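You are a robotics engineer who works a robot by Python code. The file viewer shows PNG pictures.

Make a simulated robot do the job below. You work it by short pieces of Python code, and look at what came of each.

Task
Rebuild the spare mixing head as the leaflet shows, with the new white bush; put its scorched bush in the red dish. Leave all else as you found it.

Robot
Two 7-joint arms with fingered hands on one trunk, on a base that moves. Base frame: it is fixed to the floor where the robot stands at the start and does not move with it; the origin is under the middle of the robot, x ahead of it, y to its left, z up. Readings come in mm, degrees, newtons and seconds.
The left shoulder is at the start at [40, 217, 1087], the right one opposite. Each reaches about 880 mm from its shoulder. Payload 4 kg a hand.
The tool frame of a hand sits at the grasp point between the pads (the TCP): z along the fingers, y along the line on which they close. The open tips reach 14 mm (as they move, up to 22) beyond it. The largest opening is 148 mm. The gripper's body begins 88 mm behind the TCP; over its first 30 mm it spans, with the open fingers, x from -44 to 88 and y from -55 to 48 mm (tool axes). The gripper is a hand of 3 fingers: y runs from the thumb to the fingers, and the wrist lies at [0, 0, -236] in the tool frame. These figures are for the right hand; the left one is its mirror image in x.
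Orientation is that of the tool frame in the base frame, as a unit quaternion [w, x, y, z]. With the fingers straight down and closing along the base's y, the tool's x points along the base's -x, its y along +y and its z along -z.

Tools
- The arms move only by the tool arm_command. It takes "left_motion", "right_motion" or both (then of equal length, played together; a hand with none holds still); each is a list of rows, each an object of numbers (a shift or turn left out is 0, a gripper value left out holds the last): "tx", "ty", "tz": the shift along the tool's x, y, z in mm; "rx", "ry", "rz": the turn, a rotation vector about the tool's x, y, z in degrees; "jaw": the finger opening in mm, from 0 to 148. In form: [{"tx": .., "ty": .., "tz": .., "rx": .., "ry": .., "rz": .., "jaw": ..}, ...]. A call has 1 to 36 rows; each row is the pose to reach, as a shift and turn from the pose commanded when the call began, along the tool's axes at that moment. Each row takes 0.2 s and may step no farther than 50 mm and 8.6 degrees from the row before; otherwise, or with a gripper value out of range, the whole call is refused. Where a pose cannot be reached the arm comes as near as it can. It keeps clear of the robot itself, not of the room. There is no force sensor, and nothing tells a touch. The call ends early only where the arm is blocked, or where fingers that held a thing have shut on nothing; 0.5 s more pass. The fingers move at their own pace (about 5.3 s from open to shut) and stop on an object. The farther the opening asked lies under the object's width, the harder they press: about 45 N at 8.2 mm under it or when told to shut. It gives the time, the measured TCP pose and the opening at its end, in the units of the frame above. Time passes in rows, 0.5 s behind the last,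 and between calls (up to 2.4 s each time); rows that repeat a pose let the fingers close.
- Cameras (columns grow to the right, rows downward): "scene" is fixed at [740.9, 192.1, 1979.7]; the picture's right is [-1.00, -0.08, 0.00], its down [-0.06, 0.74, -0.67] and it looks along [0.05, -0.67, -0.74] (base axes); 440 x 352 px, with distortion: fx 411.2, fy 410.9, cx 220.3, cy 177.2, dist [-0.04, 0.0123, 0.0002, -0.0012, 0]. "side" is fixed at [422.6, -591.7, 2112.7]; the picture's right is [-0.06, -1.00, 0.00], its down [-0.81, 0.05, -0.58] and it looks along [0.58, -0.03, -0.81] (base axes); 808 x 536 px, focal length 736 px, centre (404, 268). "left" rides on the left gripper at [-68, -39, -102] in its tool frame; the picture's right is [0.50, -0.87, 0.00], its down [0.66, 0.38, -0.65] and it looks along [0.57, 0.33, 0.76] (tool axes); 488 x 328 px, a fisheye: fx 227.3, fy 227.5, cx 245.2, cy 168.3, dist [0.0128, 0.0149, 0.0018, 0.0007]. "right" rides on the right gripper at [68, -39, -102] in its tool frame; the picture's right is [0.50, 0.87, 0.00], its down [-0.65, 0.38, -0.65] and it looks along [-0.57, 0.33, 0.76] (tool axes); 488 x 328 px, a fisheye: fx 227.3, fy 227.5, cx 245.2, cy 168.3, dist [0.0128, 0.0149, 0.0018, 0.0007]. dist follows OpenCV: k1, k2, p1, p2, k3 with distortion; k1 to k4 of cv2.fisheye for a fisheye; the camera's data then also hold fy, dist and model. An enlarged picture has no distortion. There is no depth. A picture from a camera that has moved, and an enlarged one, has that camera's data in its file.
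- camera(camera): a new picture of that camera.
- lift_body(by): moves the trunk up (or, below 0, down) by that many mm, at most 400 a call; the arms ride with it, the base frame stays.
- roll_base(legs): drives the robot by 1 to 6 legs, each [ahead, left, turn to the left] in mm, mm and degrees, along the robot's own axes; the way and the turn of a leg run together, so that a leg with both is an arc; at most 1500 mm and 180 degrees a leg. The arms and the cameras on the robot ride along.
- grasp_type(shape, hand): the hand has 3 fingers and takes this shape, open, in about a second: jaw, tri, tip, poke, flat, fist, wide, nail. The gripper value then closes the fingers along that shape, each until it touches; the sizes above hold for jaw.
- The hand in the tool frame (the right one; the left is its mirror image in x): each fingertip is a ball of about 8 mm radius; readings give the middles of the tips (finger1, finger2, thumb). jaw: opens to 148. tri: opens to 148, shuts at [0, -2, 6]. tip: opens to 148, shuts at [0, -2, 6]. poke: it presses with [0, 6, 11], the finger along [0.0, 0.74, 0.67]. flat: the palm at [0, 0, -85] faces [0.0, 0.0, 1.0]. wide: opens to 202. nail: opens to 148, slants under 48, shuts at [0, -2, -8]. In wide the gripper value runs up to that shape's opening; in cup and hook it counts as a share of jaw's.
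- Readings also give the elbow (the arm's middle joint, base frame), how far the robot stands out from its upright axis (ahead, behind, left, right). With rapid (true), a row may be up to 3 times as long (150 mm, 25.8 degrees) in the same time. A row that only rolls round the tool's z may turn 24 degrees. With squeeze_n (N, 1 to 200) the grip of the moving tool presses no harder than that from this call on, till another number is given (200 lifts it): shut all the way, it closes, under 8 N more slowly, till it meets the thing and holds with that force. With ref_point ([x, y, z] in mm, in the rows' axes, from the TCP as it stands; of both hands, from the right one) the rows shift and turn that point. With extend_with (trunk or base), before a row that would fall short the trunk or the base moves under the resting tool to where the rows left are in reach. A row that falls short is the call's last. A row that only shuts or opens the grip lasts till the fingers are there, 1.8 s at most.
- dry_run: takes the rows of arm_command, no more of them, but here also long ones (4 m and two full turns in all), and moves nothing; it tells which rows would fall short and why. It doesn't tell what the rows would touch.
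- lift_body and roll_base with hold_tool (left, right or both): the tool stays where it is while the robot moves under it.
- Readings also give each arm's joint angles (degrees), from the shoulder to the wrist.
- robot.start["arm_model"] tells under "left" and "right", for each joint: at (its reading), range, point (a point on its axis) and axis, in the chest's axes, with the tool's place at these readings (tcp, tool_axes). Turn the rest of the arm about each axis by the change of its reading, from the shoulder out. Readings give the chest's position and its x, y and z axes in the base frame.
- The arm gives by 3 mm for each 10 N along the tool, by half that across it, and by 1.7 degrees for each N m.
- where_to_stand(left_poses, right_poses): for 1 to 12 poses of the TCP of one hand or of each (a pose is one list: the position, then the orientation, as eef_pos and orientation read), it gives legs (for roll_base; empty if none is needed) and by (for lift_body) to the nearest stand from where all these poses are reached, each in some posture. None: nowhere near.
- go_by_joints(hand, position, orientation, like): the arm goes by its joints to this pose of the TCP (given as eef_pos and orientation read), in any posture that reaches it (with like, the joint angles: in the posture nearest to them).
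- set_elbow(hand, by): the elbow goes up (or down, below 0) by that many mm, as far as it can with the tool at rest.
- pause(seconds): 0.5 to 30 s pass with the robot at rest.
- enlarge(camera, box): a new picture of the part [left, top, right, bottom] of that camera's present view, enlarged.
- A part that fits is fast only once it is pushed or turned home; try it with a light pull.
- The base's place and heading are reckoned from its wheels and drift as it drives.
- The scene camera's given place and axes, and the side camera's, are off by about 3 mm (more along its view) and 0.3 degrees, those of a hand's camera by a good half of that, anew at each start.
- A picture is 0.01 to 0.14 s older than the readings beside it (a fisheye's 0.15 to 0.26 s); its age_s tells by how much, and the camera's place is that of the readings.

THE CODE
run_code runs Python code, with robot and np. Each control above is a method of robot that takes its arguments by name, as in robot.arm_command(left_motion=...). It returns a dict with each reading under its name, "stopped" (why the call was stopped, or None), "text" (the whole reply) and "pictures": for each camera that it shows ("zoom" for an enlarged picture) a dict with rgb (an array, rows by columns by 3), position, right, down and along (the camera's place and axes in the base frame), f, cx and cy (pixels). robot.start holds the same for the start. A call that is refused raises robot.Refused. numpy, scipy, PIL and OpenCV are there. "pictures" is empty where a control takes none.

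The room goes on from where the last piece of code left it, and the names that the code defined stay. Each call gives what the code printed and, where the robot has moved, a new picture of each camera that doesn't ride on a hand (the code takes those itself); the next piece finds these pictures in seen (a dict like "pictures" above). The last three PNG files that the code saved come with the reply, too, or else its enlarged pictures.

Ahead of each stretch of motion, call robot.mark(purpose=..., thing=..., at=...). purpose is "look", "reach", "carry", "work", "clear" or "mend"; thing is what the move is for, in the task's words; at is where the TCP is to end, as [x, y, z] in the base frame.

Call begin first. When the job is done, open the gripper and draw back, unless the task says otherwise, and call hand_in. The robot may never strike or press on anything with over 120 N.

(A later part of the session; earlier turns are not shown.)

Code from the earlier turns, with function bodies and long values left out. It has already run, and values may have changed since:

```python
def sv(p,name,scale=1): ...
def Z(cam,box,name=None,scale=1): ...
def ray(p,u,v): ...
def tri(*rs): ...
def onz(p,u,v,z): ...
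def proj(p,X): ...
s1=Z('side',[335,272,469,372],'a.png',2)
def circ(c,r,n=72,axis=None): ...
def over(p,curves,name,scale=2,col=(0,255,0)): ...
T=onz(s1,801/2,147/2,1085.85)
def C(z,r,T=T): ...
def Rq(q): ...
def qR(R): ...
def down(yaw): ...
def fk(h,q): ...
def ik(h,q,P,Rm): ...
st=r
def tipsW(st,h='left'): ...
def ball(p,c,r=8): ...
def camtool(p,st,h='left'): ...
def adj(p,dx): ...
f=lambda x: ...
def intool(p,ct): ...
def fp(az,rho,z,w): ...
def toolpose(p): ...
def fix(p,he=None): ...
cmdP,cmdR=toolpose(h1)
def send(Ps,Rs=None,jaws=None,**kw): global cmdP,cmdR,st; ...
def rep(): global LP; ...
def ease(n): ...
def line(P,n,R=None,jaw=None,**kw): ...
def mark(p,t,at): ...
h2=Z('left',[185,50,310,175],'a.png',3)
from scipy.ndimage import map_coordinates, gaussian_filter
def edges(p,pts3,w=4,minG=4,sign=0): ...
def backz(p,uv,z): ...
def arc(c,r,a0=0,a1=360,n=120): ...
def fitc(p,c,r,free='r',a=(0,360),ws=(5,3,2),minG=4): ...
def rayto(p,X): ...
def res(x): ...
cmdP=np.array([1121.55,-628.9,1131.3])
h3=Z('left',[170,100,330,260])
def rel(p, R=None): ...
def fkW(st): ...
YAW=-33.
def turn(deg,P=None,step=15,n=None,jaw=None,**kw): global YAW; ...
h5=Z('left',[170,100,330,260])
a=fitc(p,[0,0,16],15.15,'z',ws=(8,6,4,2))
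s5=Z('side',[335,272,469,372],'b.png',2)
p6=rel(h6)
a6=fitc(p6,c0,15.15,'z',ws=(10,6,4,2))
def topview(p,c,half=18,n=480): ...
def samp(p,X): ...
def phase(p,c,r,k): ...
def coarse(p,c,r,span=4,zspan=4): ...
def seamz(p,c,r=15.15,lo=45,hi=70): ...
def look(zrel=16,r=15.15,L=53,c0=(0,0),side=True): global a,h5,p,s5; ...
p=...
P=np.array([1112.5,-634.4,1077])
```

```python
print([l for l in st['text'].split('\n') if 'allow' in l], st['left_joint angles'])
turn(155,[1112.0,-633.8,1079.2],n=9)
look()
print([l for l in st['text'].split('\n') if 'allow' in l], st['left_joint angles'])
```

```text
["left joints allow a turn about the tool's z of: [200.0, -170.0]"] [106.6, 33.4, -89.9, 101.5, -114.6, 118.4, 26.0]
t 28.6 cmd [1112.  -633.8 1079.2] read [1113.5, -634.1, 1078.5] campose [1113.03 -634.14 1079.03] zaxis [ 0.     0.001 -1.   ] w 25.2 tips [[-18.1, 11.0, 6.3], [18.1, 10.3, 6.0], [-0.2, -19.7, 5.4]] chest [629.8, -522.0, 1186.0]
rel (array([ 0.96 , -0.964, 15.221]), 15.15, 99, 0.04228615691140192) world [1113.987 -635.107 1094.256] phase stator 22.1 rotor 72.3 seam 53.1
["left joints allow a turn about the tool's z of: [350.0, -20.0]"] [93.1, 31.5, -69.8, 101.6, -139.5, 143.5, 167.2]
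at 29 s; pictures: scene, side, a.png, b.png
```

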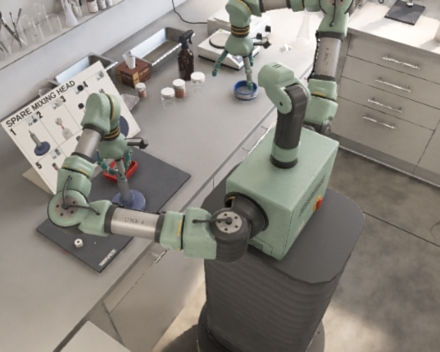

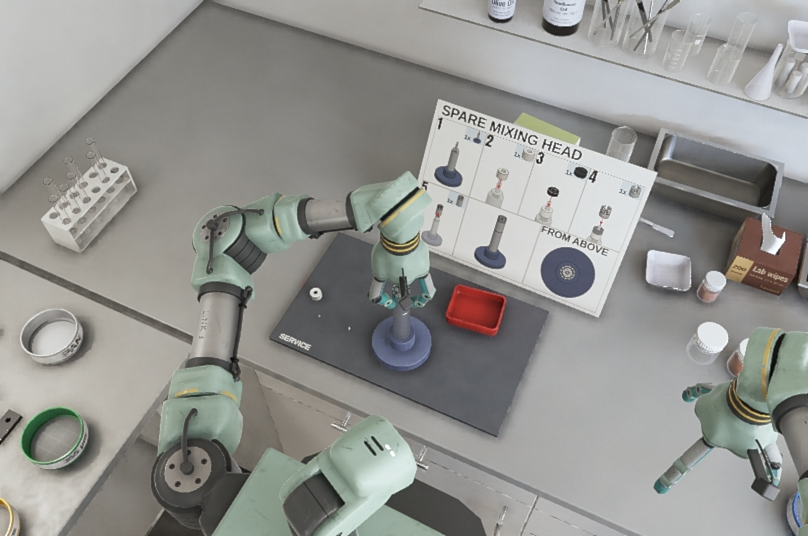

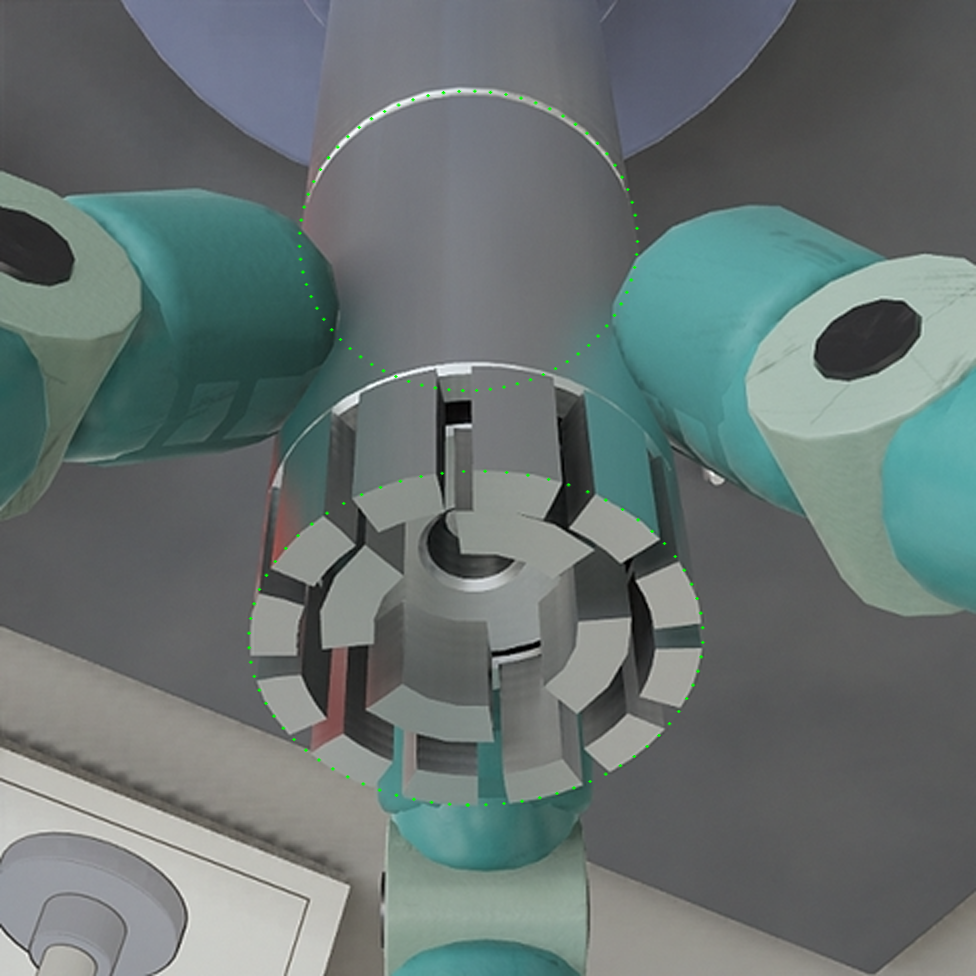

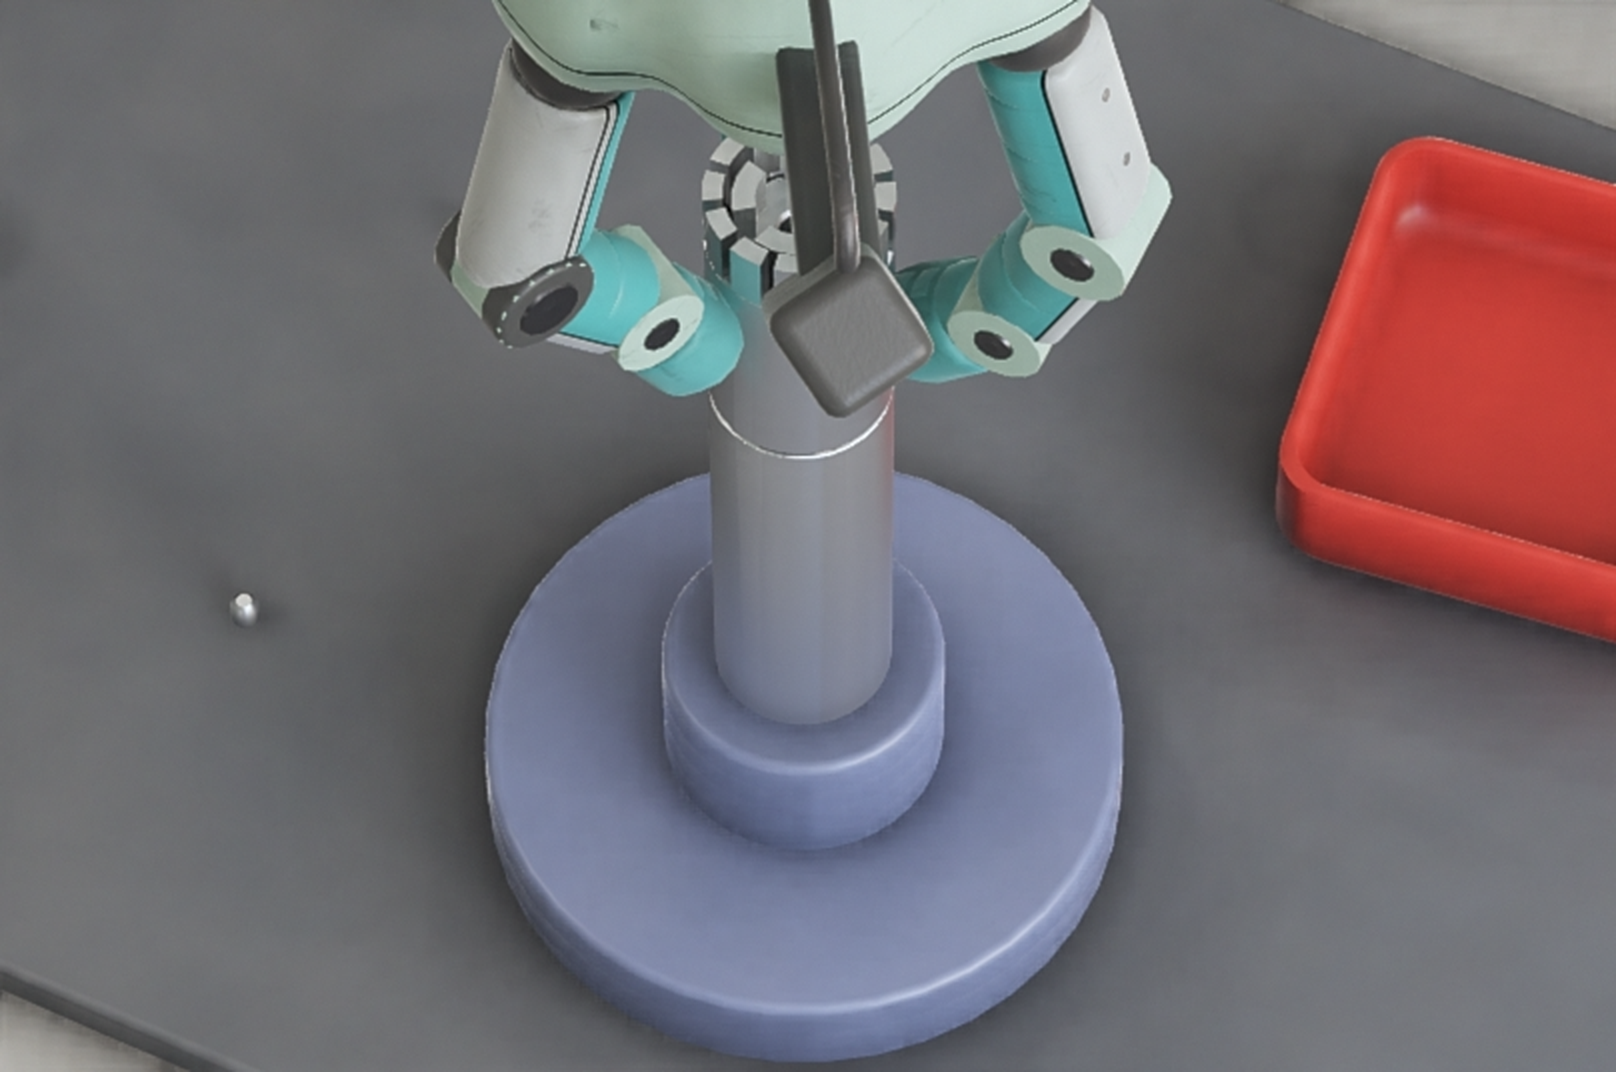

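```python
line(cmdP+[0,0,3],2)
look()
```

```text
t 29.2 cmd [1112.  -633.8 1082.2] read [1112.6, -635.1, 1078.0] campose [1114.74 -634.12 1078.57] zaxis [-0.001  0.003 -1.   ] w 25.3 tips [[-17.8, 10.2, 6.3], [17.8, 9.2, 6.2], [-0.2, -19.7, 5.4]] chest [630.3, -521.9, 1186.0]
rel (array([ 0.846, -0.427, 14.603]), 15.15, 99, 0.0419723651187347) world [1115.586 -634.547 1093.174] phase stator 22.2 rotor 72.6 seam 53.0
at 29 s; pictures: scene, side, a.png, b.png
```

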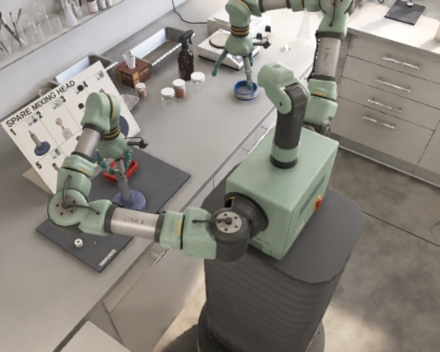

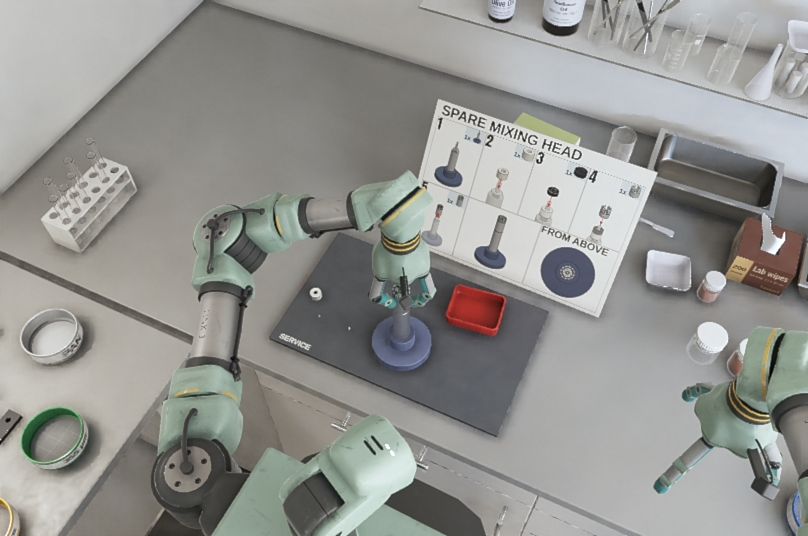

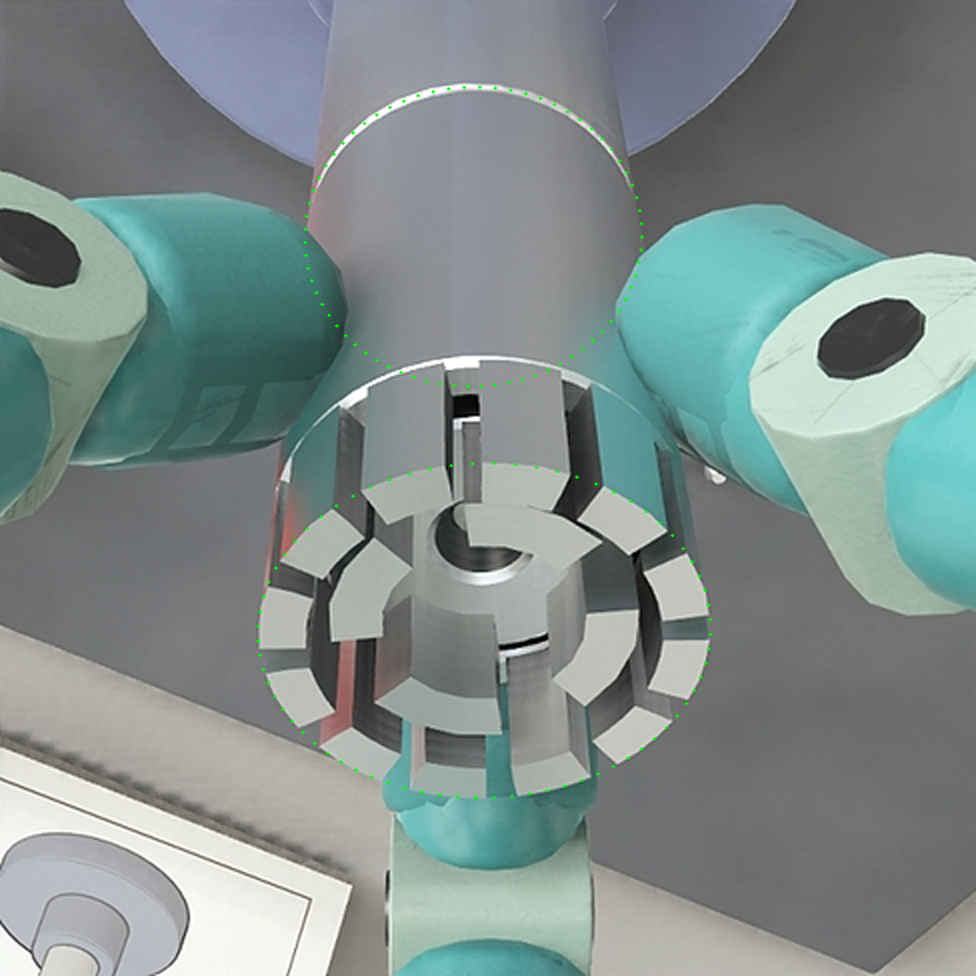

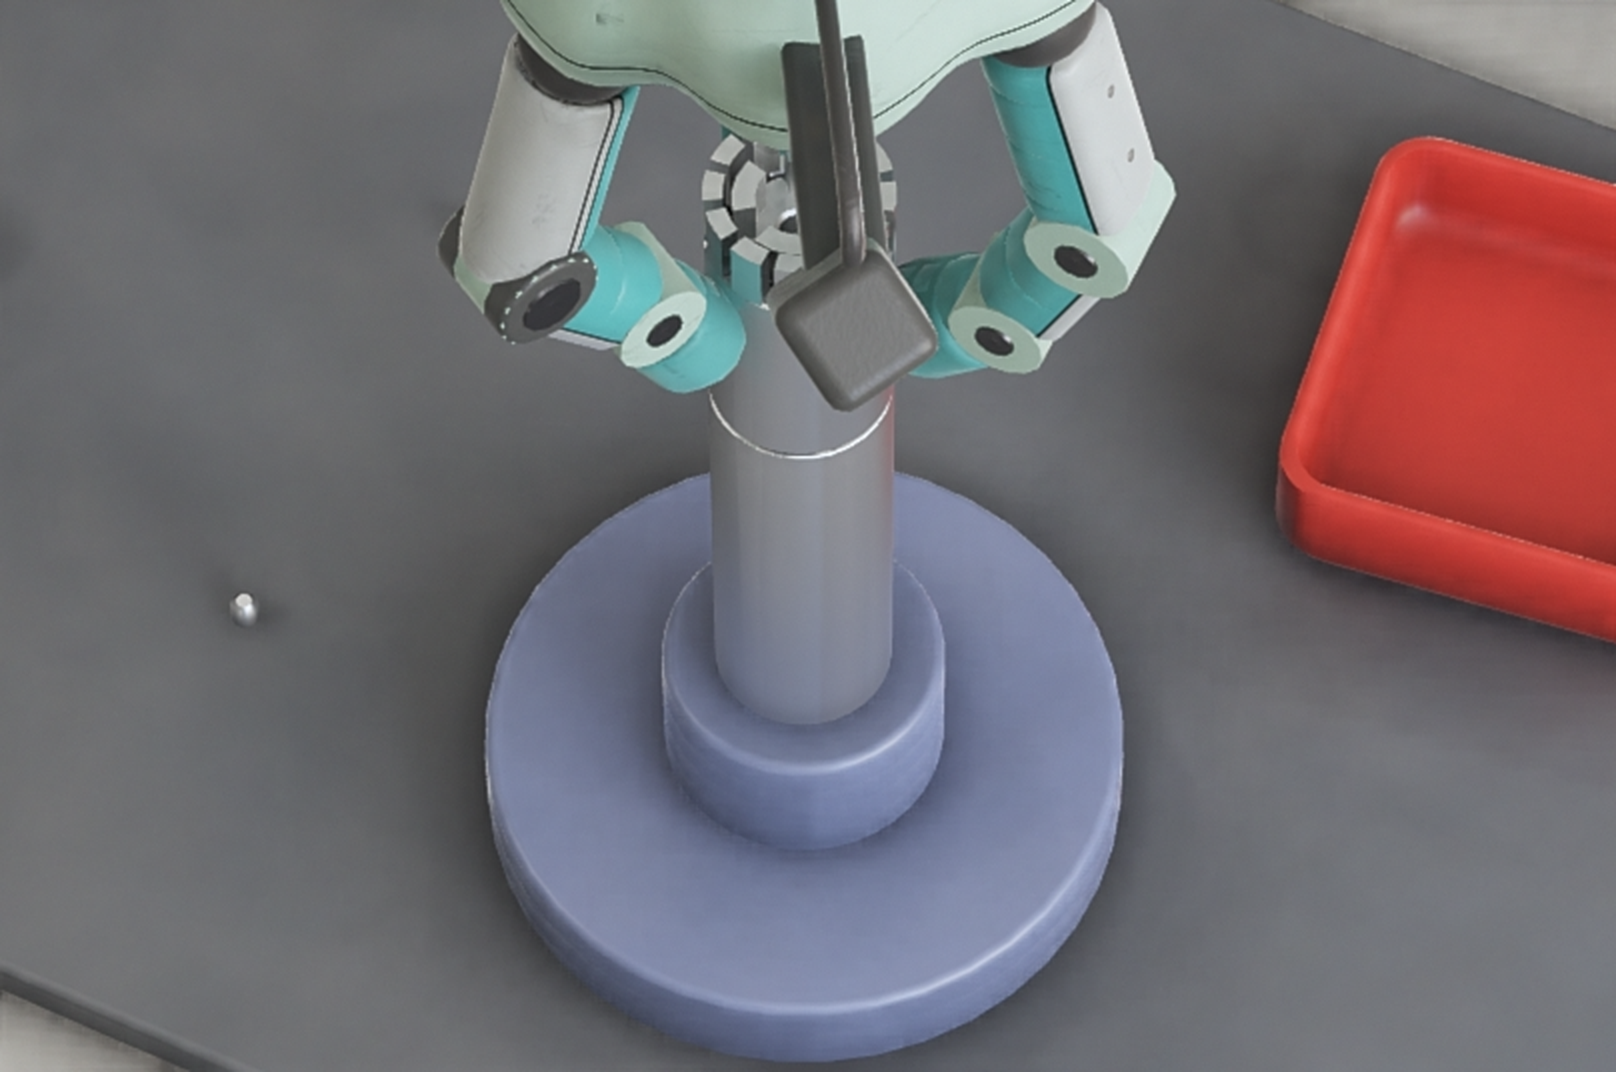

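```python
def go(Ps,yaws=None,jaws=None,**kw):
    global cmdP,cmdR,st,YAW
    rows=[]
    for i,P in enumerate(Ps):
        d=cmdR.inv().apply(np.array(P,float)-cmdP); row=dict(tx=float(d[0]),ty=float(d[1]),tz=float(d[2]))
        if yaws is not None: row['rz']=float(YAW-yaws[i])
        if jaws is not None:
            j=jaws[i] if hasattr(jaws,'__len__') else jaws
            if j is not None: row['jaw']=float(j)
        rows.append(row)
    st=robot.arm_command(left_motion=rows,**kw)
    cmdP=np.array(Ps[-1],float)
    if yaws is not None: YAW=float(yaws[-1]); cmdR=down(YAW)
    rep(); print('   yaw',YAW,'joints',st['left_joint angles'])
    if st['stopped']: print('STOPPED',st['stopped'],st['text'][:400])
    return st
def trap(n):
    w=np.minimum(np.minimum(np.arange(1,n+1),np.arange(n,0,-1)),2.0); return np.cumsum(w)/w.sum()
def turn(deg,P=None,step=22,jaw=None,pre=0,**kw):
    n=max(2,int(np.ceil(abs(deg)/step))+1); s=np.r_[np.zeros(pre),trap(n)]
    P=cmdP if P is None else np.array(P,float); p0=cmdP.copy()
    return go([p0+(P-p0)*k for k in s],[YAW+deg*k for k in s],jaw,**kw)
def windback(deg,P,jaw=44,Prel=None):
    n=int(np.ceil(abs(deg)/23))+1; s=trap(n); P=np.array(P,float); Prel=P if Prel is None else np.array(Prel,float)
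    return go([Prel,Prel]+[Prel+(P-Prel)*k for k in s],[YAW,YAW]+[YAW+deg*k for k in s],[None]+[jaw]*(n+1))
windback(-325,[1112.0,-633.8,1077.5],Prel=[1112,-633.8,1079])
look()
```

```text
t 34.6 cmd [1112.  -633.8 1077.5] read [1112.5, -635.0, 1078.5] campose [1113.05 -634.44 1077.36] zaxis [ 0.005  0.003 -1.   ] w 43.5 tips [[-26.6, 14.5, 5.3], [26.1, 15.3, 5.7], [-0.3, -30.5, 6.2]] chest [628.9, -522.8, 1184.3]
   yaw -113.0 joints [116.6, 32.3, -104.4, 101.5, -101.1, 104.1, -139.8]
rel (array([ 1.163,  1.291, 14.759]), 15.15, 96, 0.04481261999877173) world [1114.209 -633.147 1092.119] phase stator 22.4 rotor 70.6 seam 53.0
at 35 s; pictures: scene, side, a.png, b.png
```

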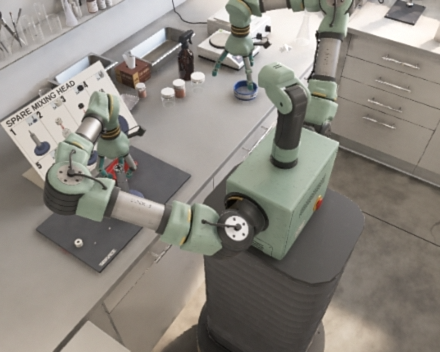

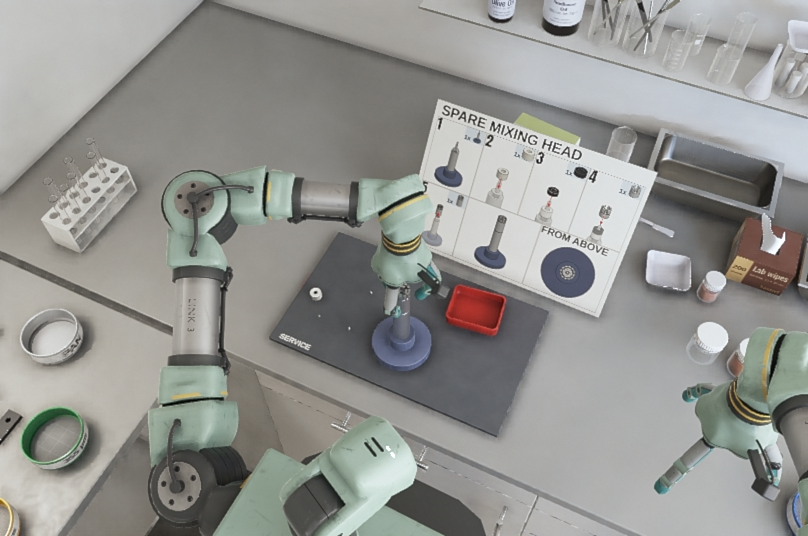

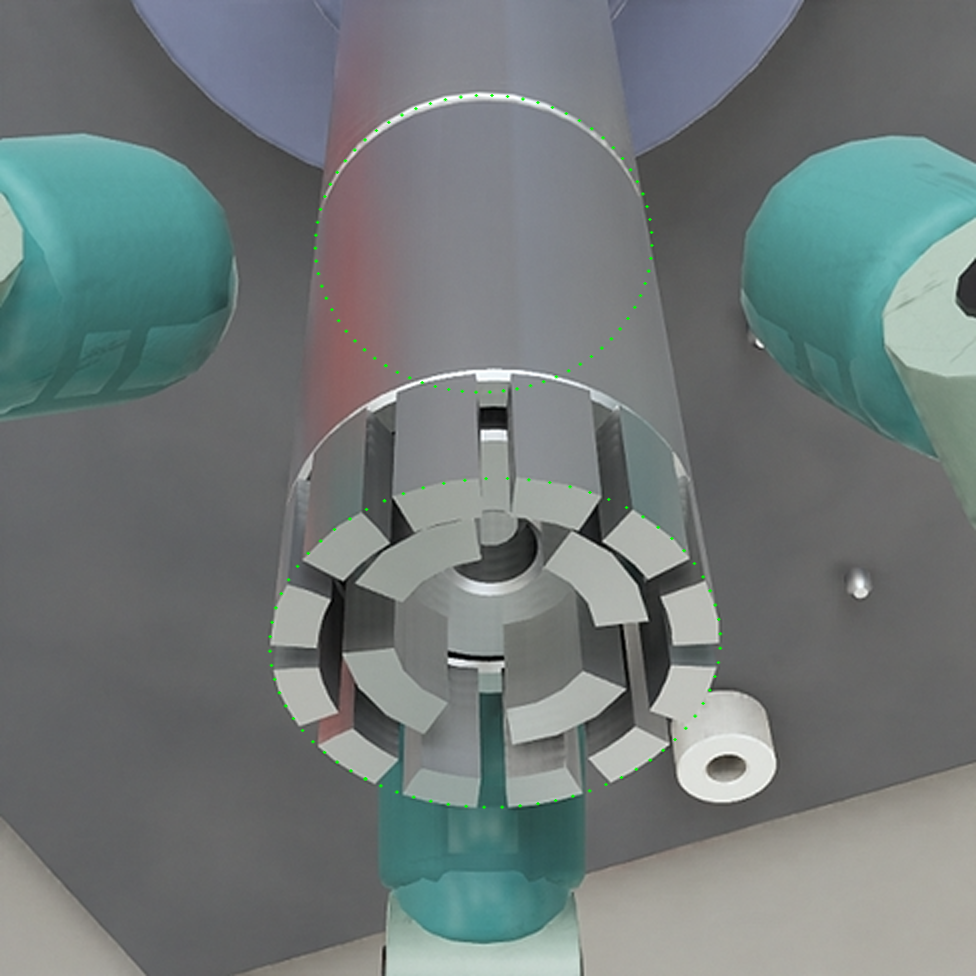

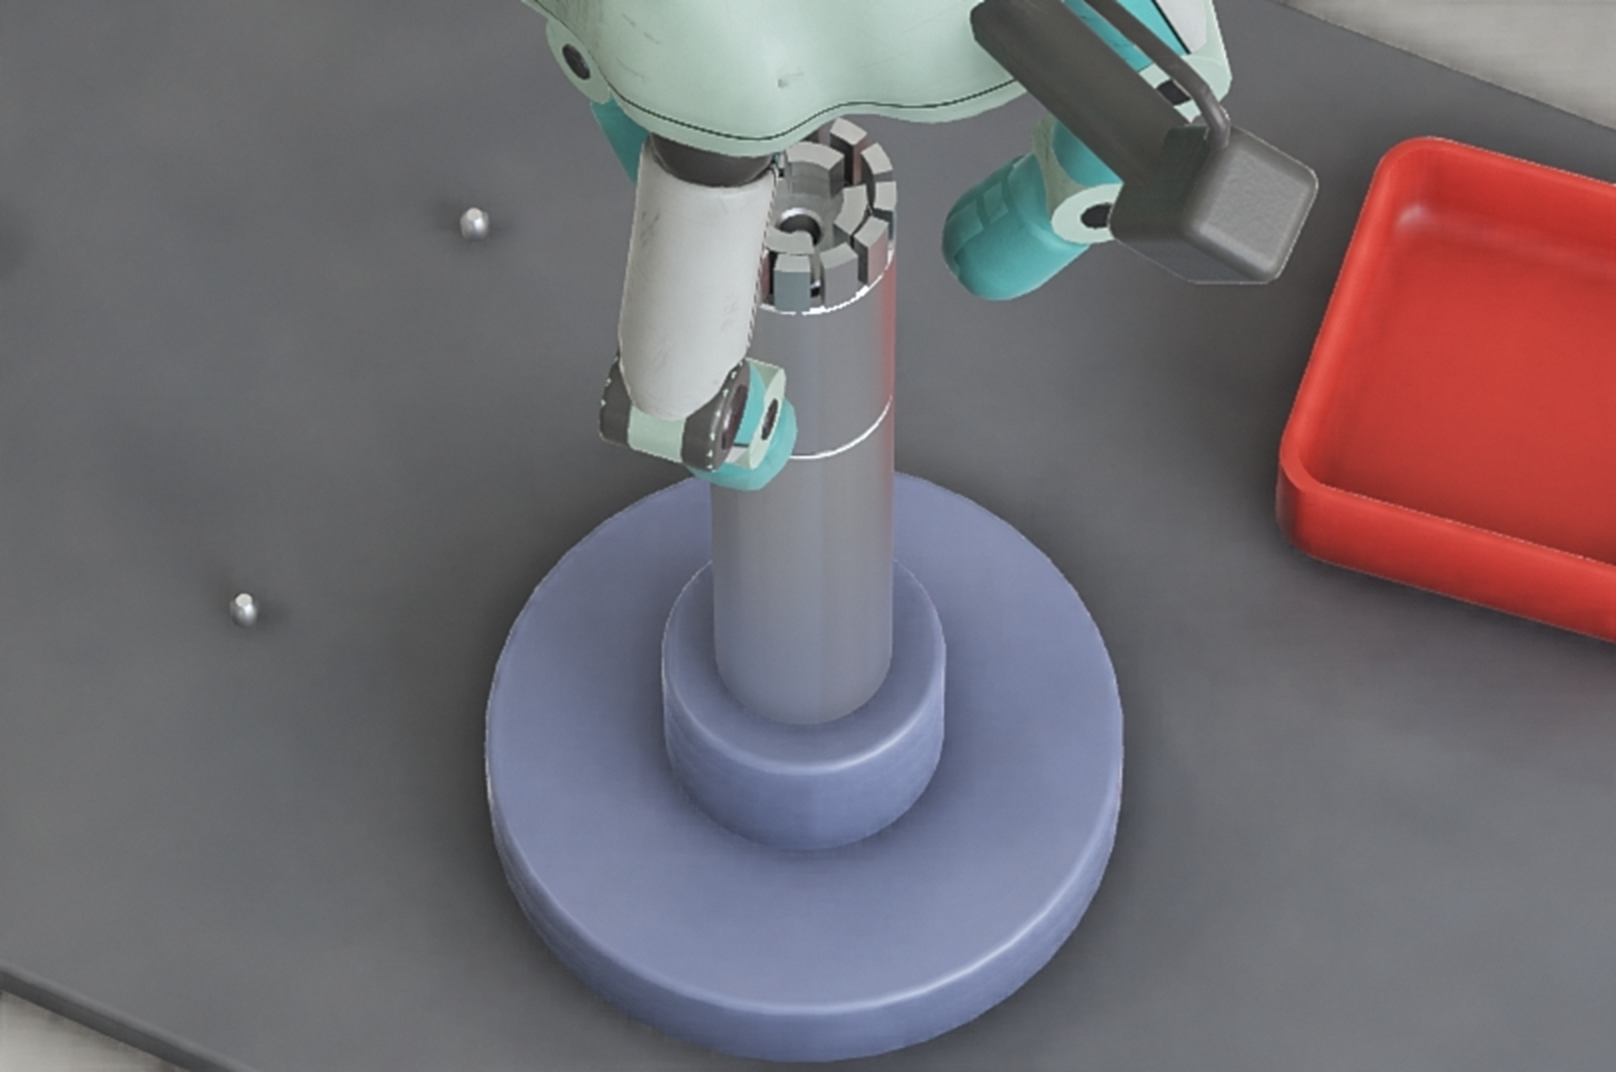

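```python
hv1=Z('left',[230,110,350,230]); hv1_rel=a[0].copy()
def stroke(deg,P0,P1,sq=10,step=22,pre=2):
    n=int(np.ceil(abs(deg)/step))+1; s=np.r_[np.zeros(pre),trap(n)]; P0=np.array(P0,float);P1=np.array(P1,float)
    return go([P0+(P1-P0)*k for k in s],[YAW+deg*k for k in s],[None]+[0]*(len(s)-1),squeeze_n=sq)
stroke(320,[1112.6,-633.2,1077.5],[1111.8,-633.9,1081.5],pre=3)
look()
```

```text
t 39.8 cmd [1111.8 -633.9 1081.5] read [1113.3, -633.7, 1079.9] campose [1114.22 -634.11 1078.47] zaxis [ 0.002 -0.004 -1.   ] w 24.5 tips [[-17.5, 10.5, 5.7], [17.8, 8.8, 5.9], [0.1, -20.3, 6.2]] chest [629.3, -522.2, 1183.2]
   yaw 207.0 joints [94.6, 32.0, -71.6, 101.8, -136.1, 140.4, 164.8]
rel (array([ 1.162, -1.043, 15.142]), 15.15, 95, 0.03265989236497013) world [1115.383 -635.156 1093.616] phase stator 13.0 rotor 71.0 seam 54.1
at 40 s; pictures: scene, side, a.png, b.png
```

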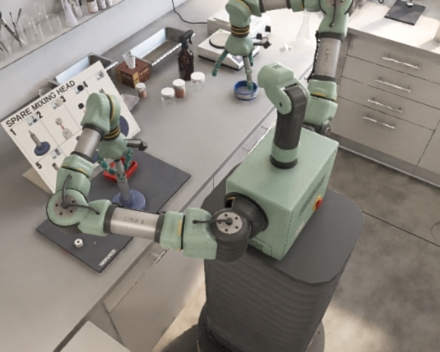

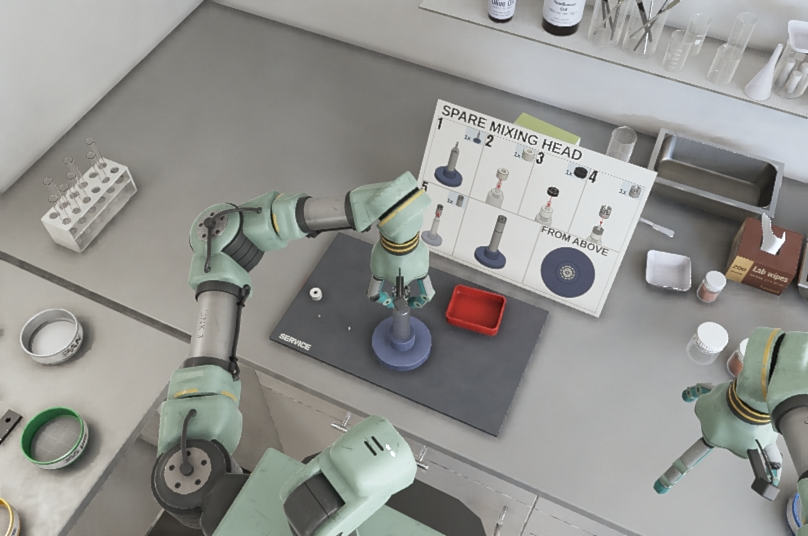

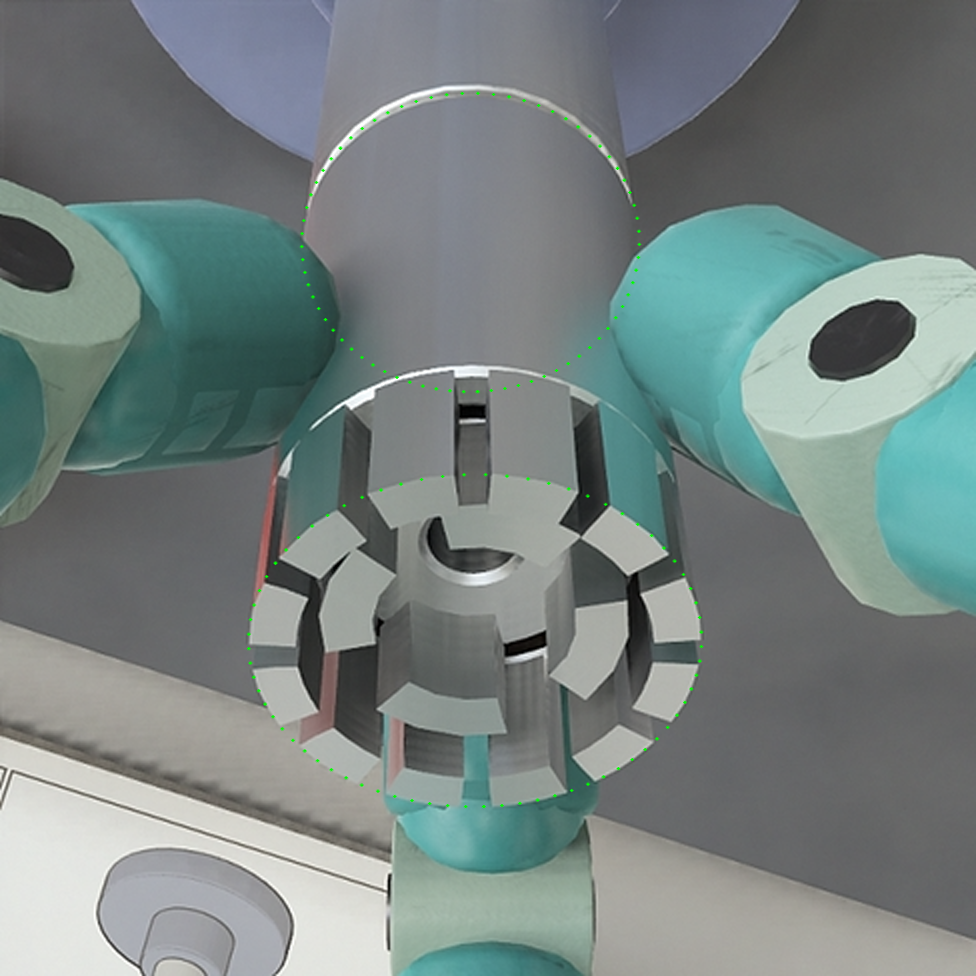

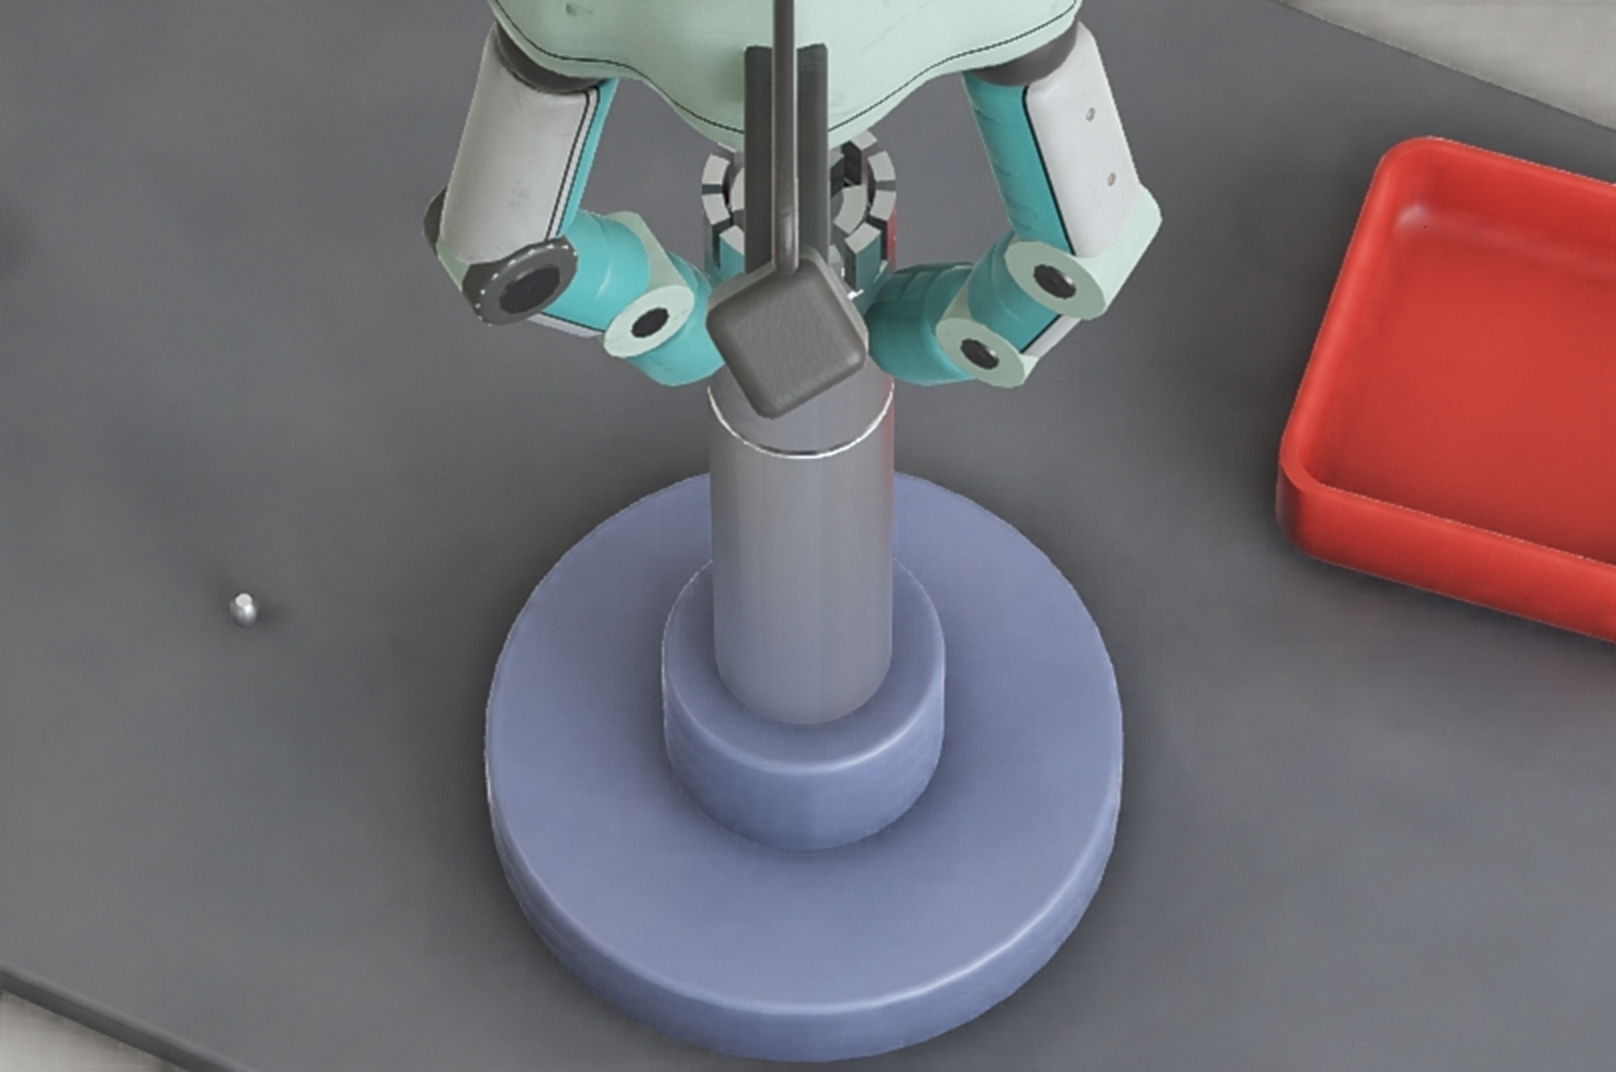

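```python
windback(-330,[1112.4,-633.4,1078.5],Prel=[1111.8,-633.9,1079.5])
stroke(330,[1112.6,-633.2,1078.5],[1111.8,-633.9,1082.5],pre=3)
look()
```

```text
t 44.7 cmd [1112.4 -633.4 1078.5] read [1112.9, -633.3, 1078.0] campose [1113.95 -632.59 1077.25] zaxis [ 0.     0.001 -1.   ] w 42.6 tips [[-26.0, 15.5, 6.0], [25.7, 14.6, 6.2], [-0.7, -29.6, 6.2]] chest [629.0, -522.6, 1185.4]
   yaw -123.0 joints [117.1, 32.5, -105.4, 101.6, -100.3, 103.1, -149.9]
t 49.7 cmd [1111.8 -633.9 1082.5] read [1112.5, -632.9, 1079.3] campose [1113.29 -634.67 1080.38] zaxis [ 0.004  0.002 -1.   ] w 23.1 tips [[-18.7, 10.6, 5.8], [16.9, 9.9, 6.2], [-0.3, -18.8, 5.9]] chest [630.3, -521.7, 1183.4]
   yaw 207.0 joints [95.7, 32.1, -73.2, 101.6, -134.4, 139.0, 165.7]
rel (array([ 0.191, -1.392, 15.437]), 15.15, 97, 0.04351721035869005) world [1113.477 -636.065 1095.812] phase stator 10.5 rotor 74.7 seam 54.8
at 50 s; pictures: scene, side, a.png, b.png
```

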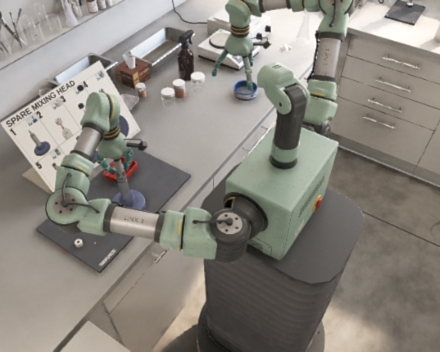

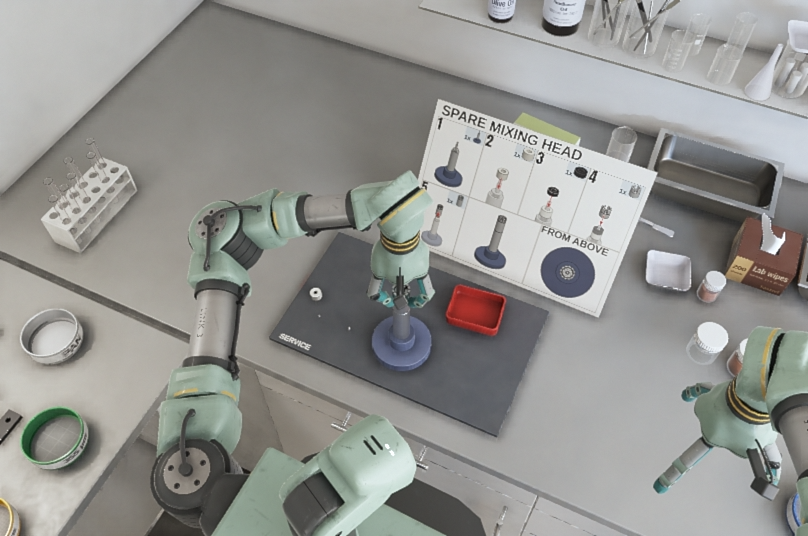

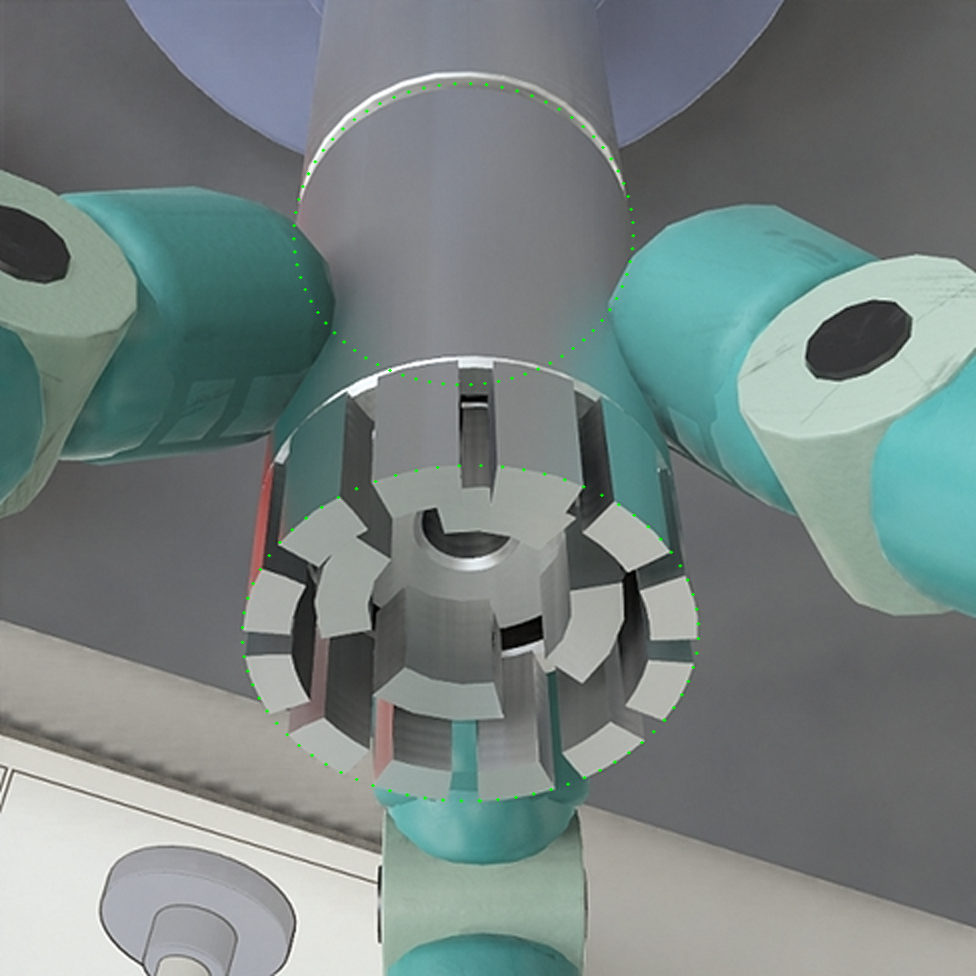

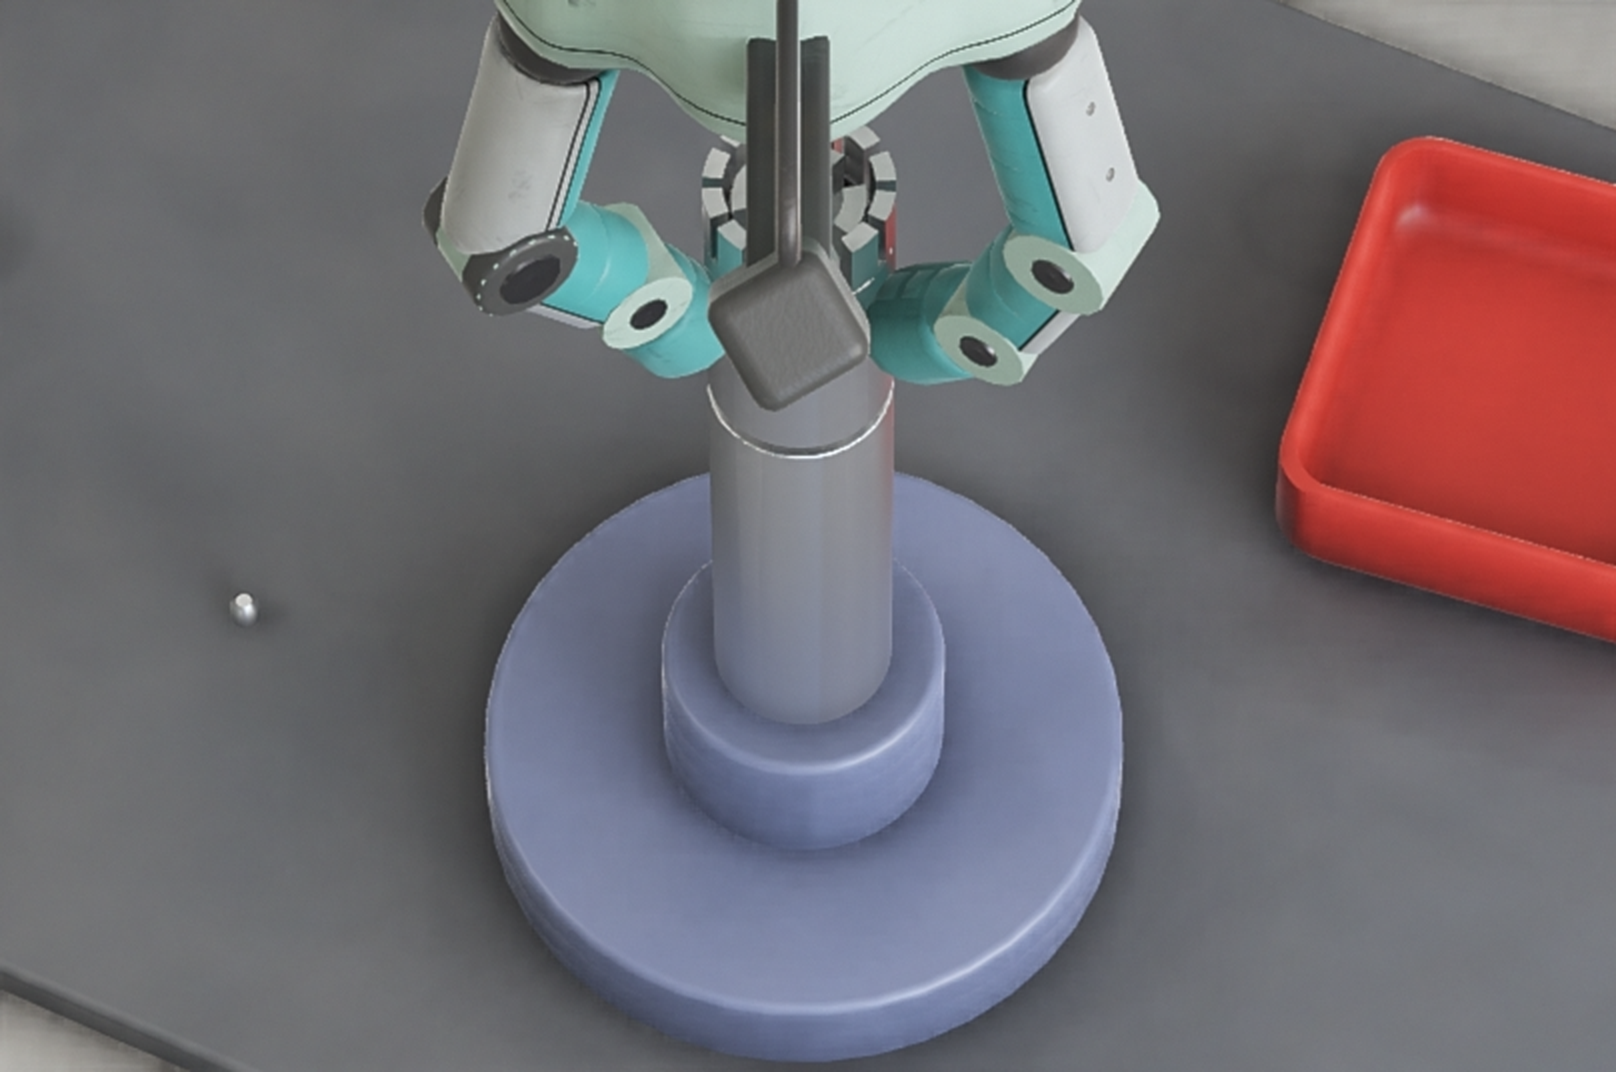

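```python
def standpos():
    c=fitc(s5,[1108.2,-626.7,900],55.3,'n',a=(110,250),minG=2)[0]; return (c[:2]-[1108.23,-626.73]).round(2)
zg=1078.5; last=54.8
for i in range(3):
    zg+=0.92
    windback(-330,[1112.4,-633.4,zg],Prel=[1111.8,-633.9,zg+1])
    stroke(330,[1112.6,-633.2,zg],[1111.8,-633.9,zg+4],pre=3)
    look(); sm=seamz(p,a[0]); print('stand',standpos(),'rise',sm-last)
    if st['stopped'] or not 0.3<sm-last<1.6 or abs(standpos()).max()>1: break
    last=sm
```

```text
t 54.7 cmd [1112.4  -633.4  1079.42] read [1111.3, -633.5, 1079.6] campose [1113.43 -632.47 1080.05] zaxis [ 0.002  0.001 -1.   ] w 44.8 tips [[-25.7, 14.9, 6.3], [26.1, 15.2, 5.9], [0.0, -30.5, 5.5]] chest [628.8, -521.5, 1185.6]
   yaw -123.0 joints [117.4, 32.5, -105.6, 101.8, -99.9, 103.1, -149.6]
t 60.1 cmd [1111.8  -633.9  1083.42] read [1113.4, -633.2, 1081.2] campose [1113.96 -634.66 1080.6 ] zaxis [ 0.003  0.001 -1.   ] w 24.8 tips [[-18.8, 11.2, 6.1], [17.4, 9.7, 5.1], [0.3, -19.5, 5.8]] chest [629.9, -522.2, 1184.1]
   yaw 207.0 joints [95.8, 32.1, -73.0, 101.4, -134.4, 139.2, 165.2]
rel (array([ 0.453, -1.214, 14.838]), 15.15, 102, 0.04208600999152967) world [1114.416 -635.878 1095.433] phase stator 8.5 rotor 50.5 seam 55.5
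stand [-0.01  0.11] rise 0.7000000000001521
t 65.1 cmd [1112.4  -633.4  1080.34] read [1113.0, -633.9, 1079.8] campose [1112.16 -633.49 1081.83] zaxis [ 0.002  0.002 -1.   ] w 42.4 tips [[-26.0, 15.4, 5.6], [25.4, 15.1, 5.6], [-0.3, -30.3, 5.6]] chest [628.1, -522.3, 1184.8]
   yaw -123.0 joints [117.7, 32.3, -105.9, 101.4, -99.6, 103.0, -150.2]
t 70.3 cmd [1111.8  -633.9  1084.34] read [1112.0, -634.1, 1084.2] campose [1112.62 -634.76 1084.7 ] zaxis [ 0.005 -0.001 -1.   ] w 23.0 tips [[-19.2, 11.4, 6.8], [17.9, 9.9, 6.2], [-0.6, -18.7, 6.4]] chest [629.7, -523.8, 1185.9]
   yaw 207.0 joints [96.7, 32.1, -74.0, 101.4, -133.0, 138.0, 166.3]
rel (array([ 0.649, -1.325, 15.633]), 15.15, 98, 0.04160861850172015) world [1113.265 -636.082 1100.328] phase stator 6.3 rotor 43.5 seam 57.3
stand [-0.08  0.17] rise 1.8000000000000256
at 70 s; pictures: scene, side, a.png, b.png
```

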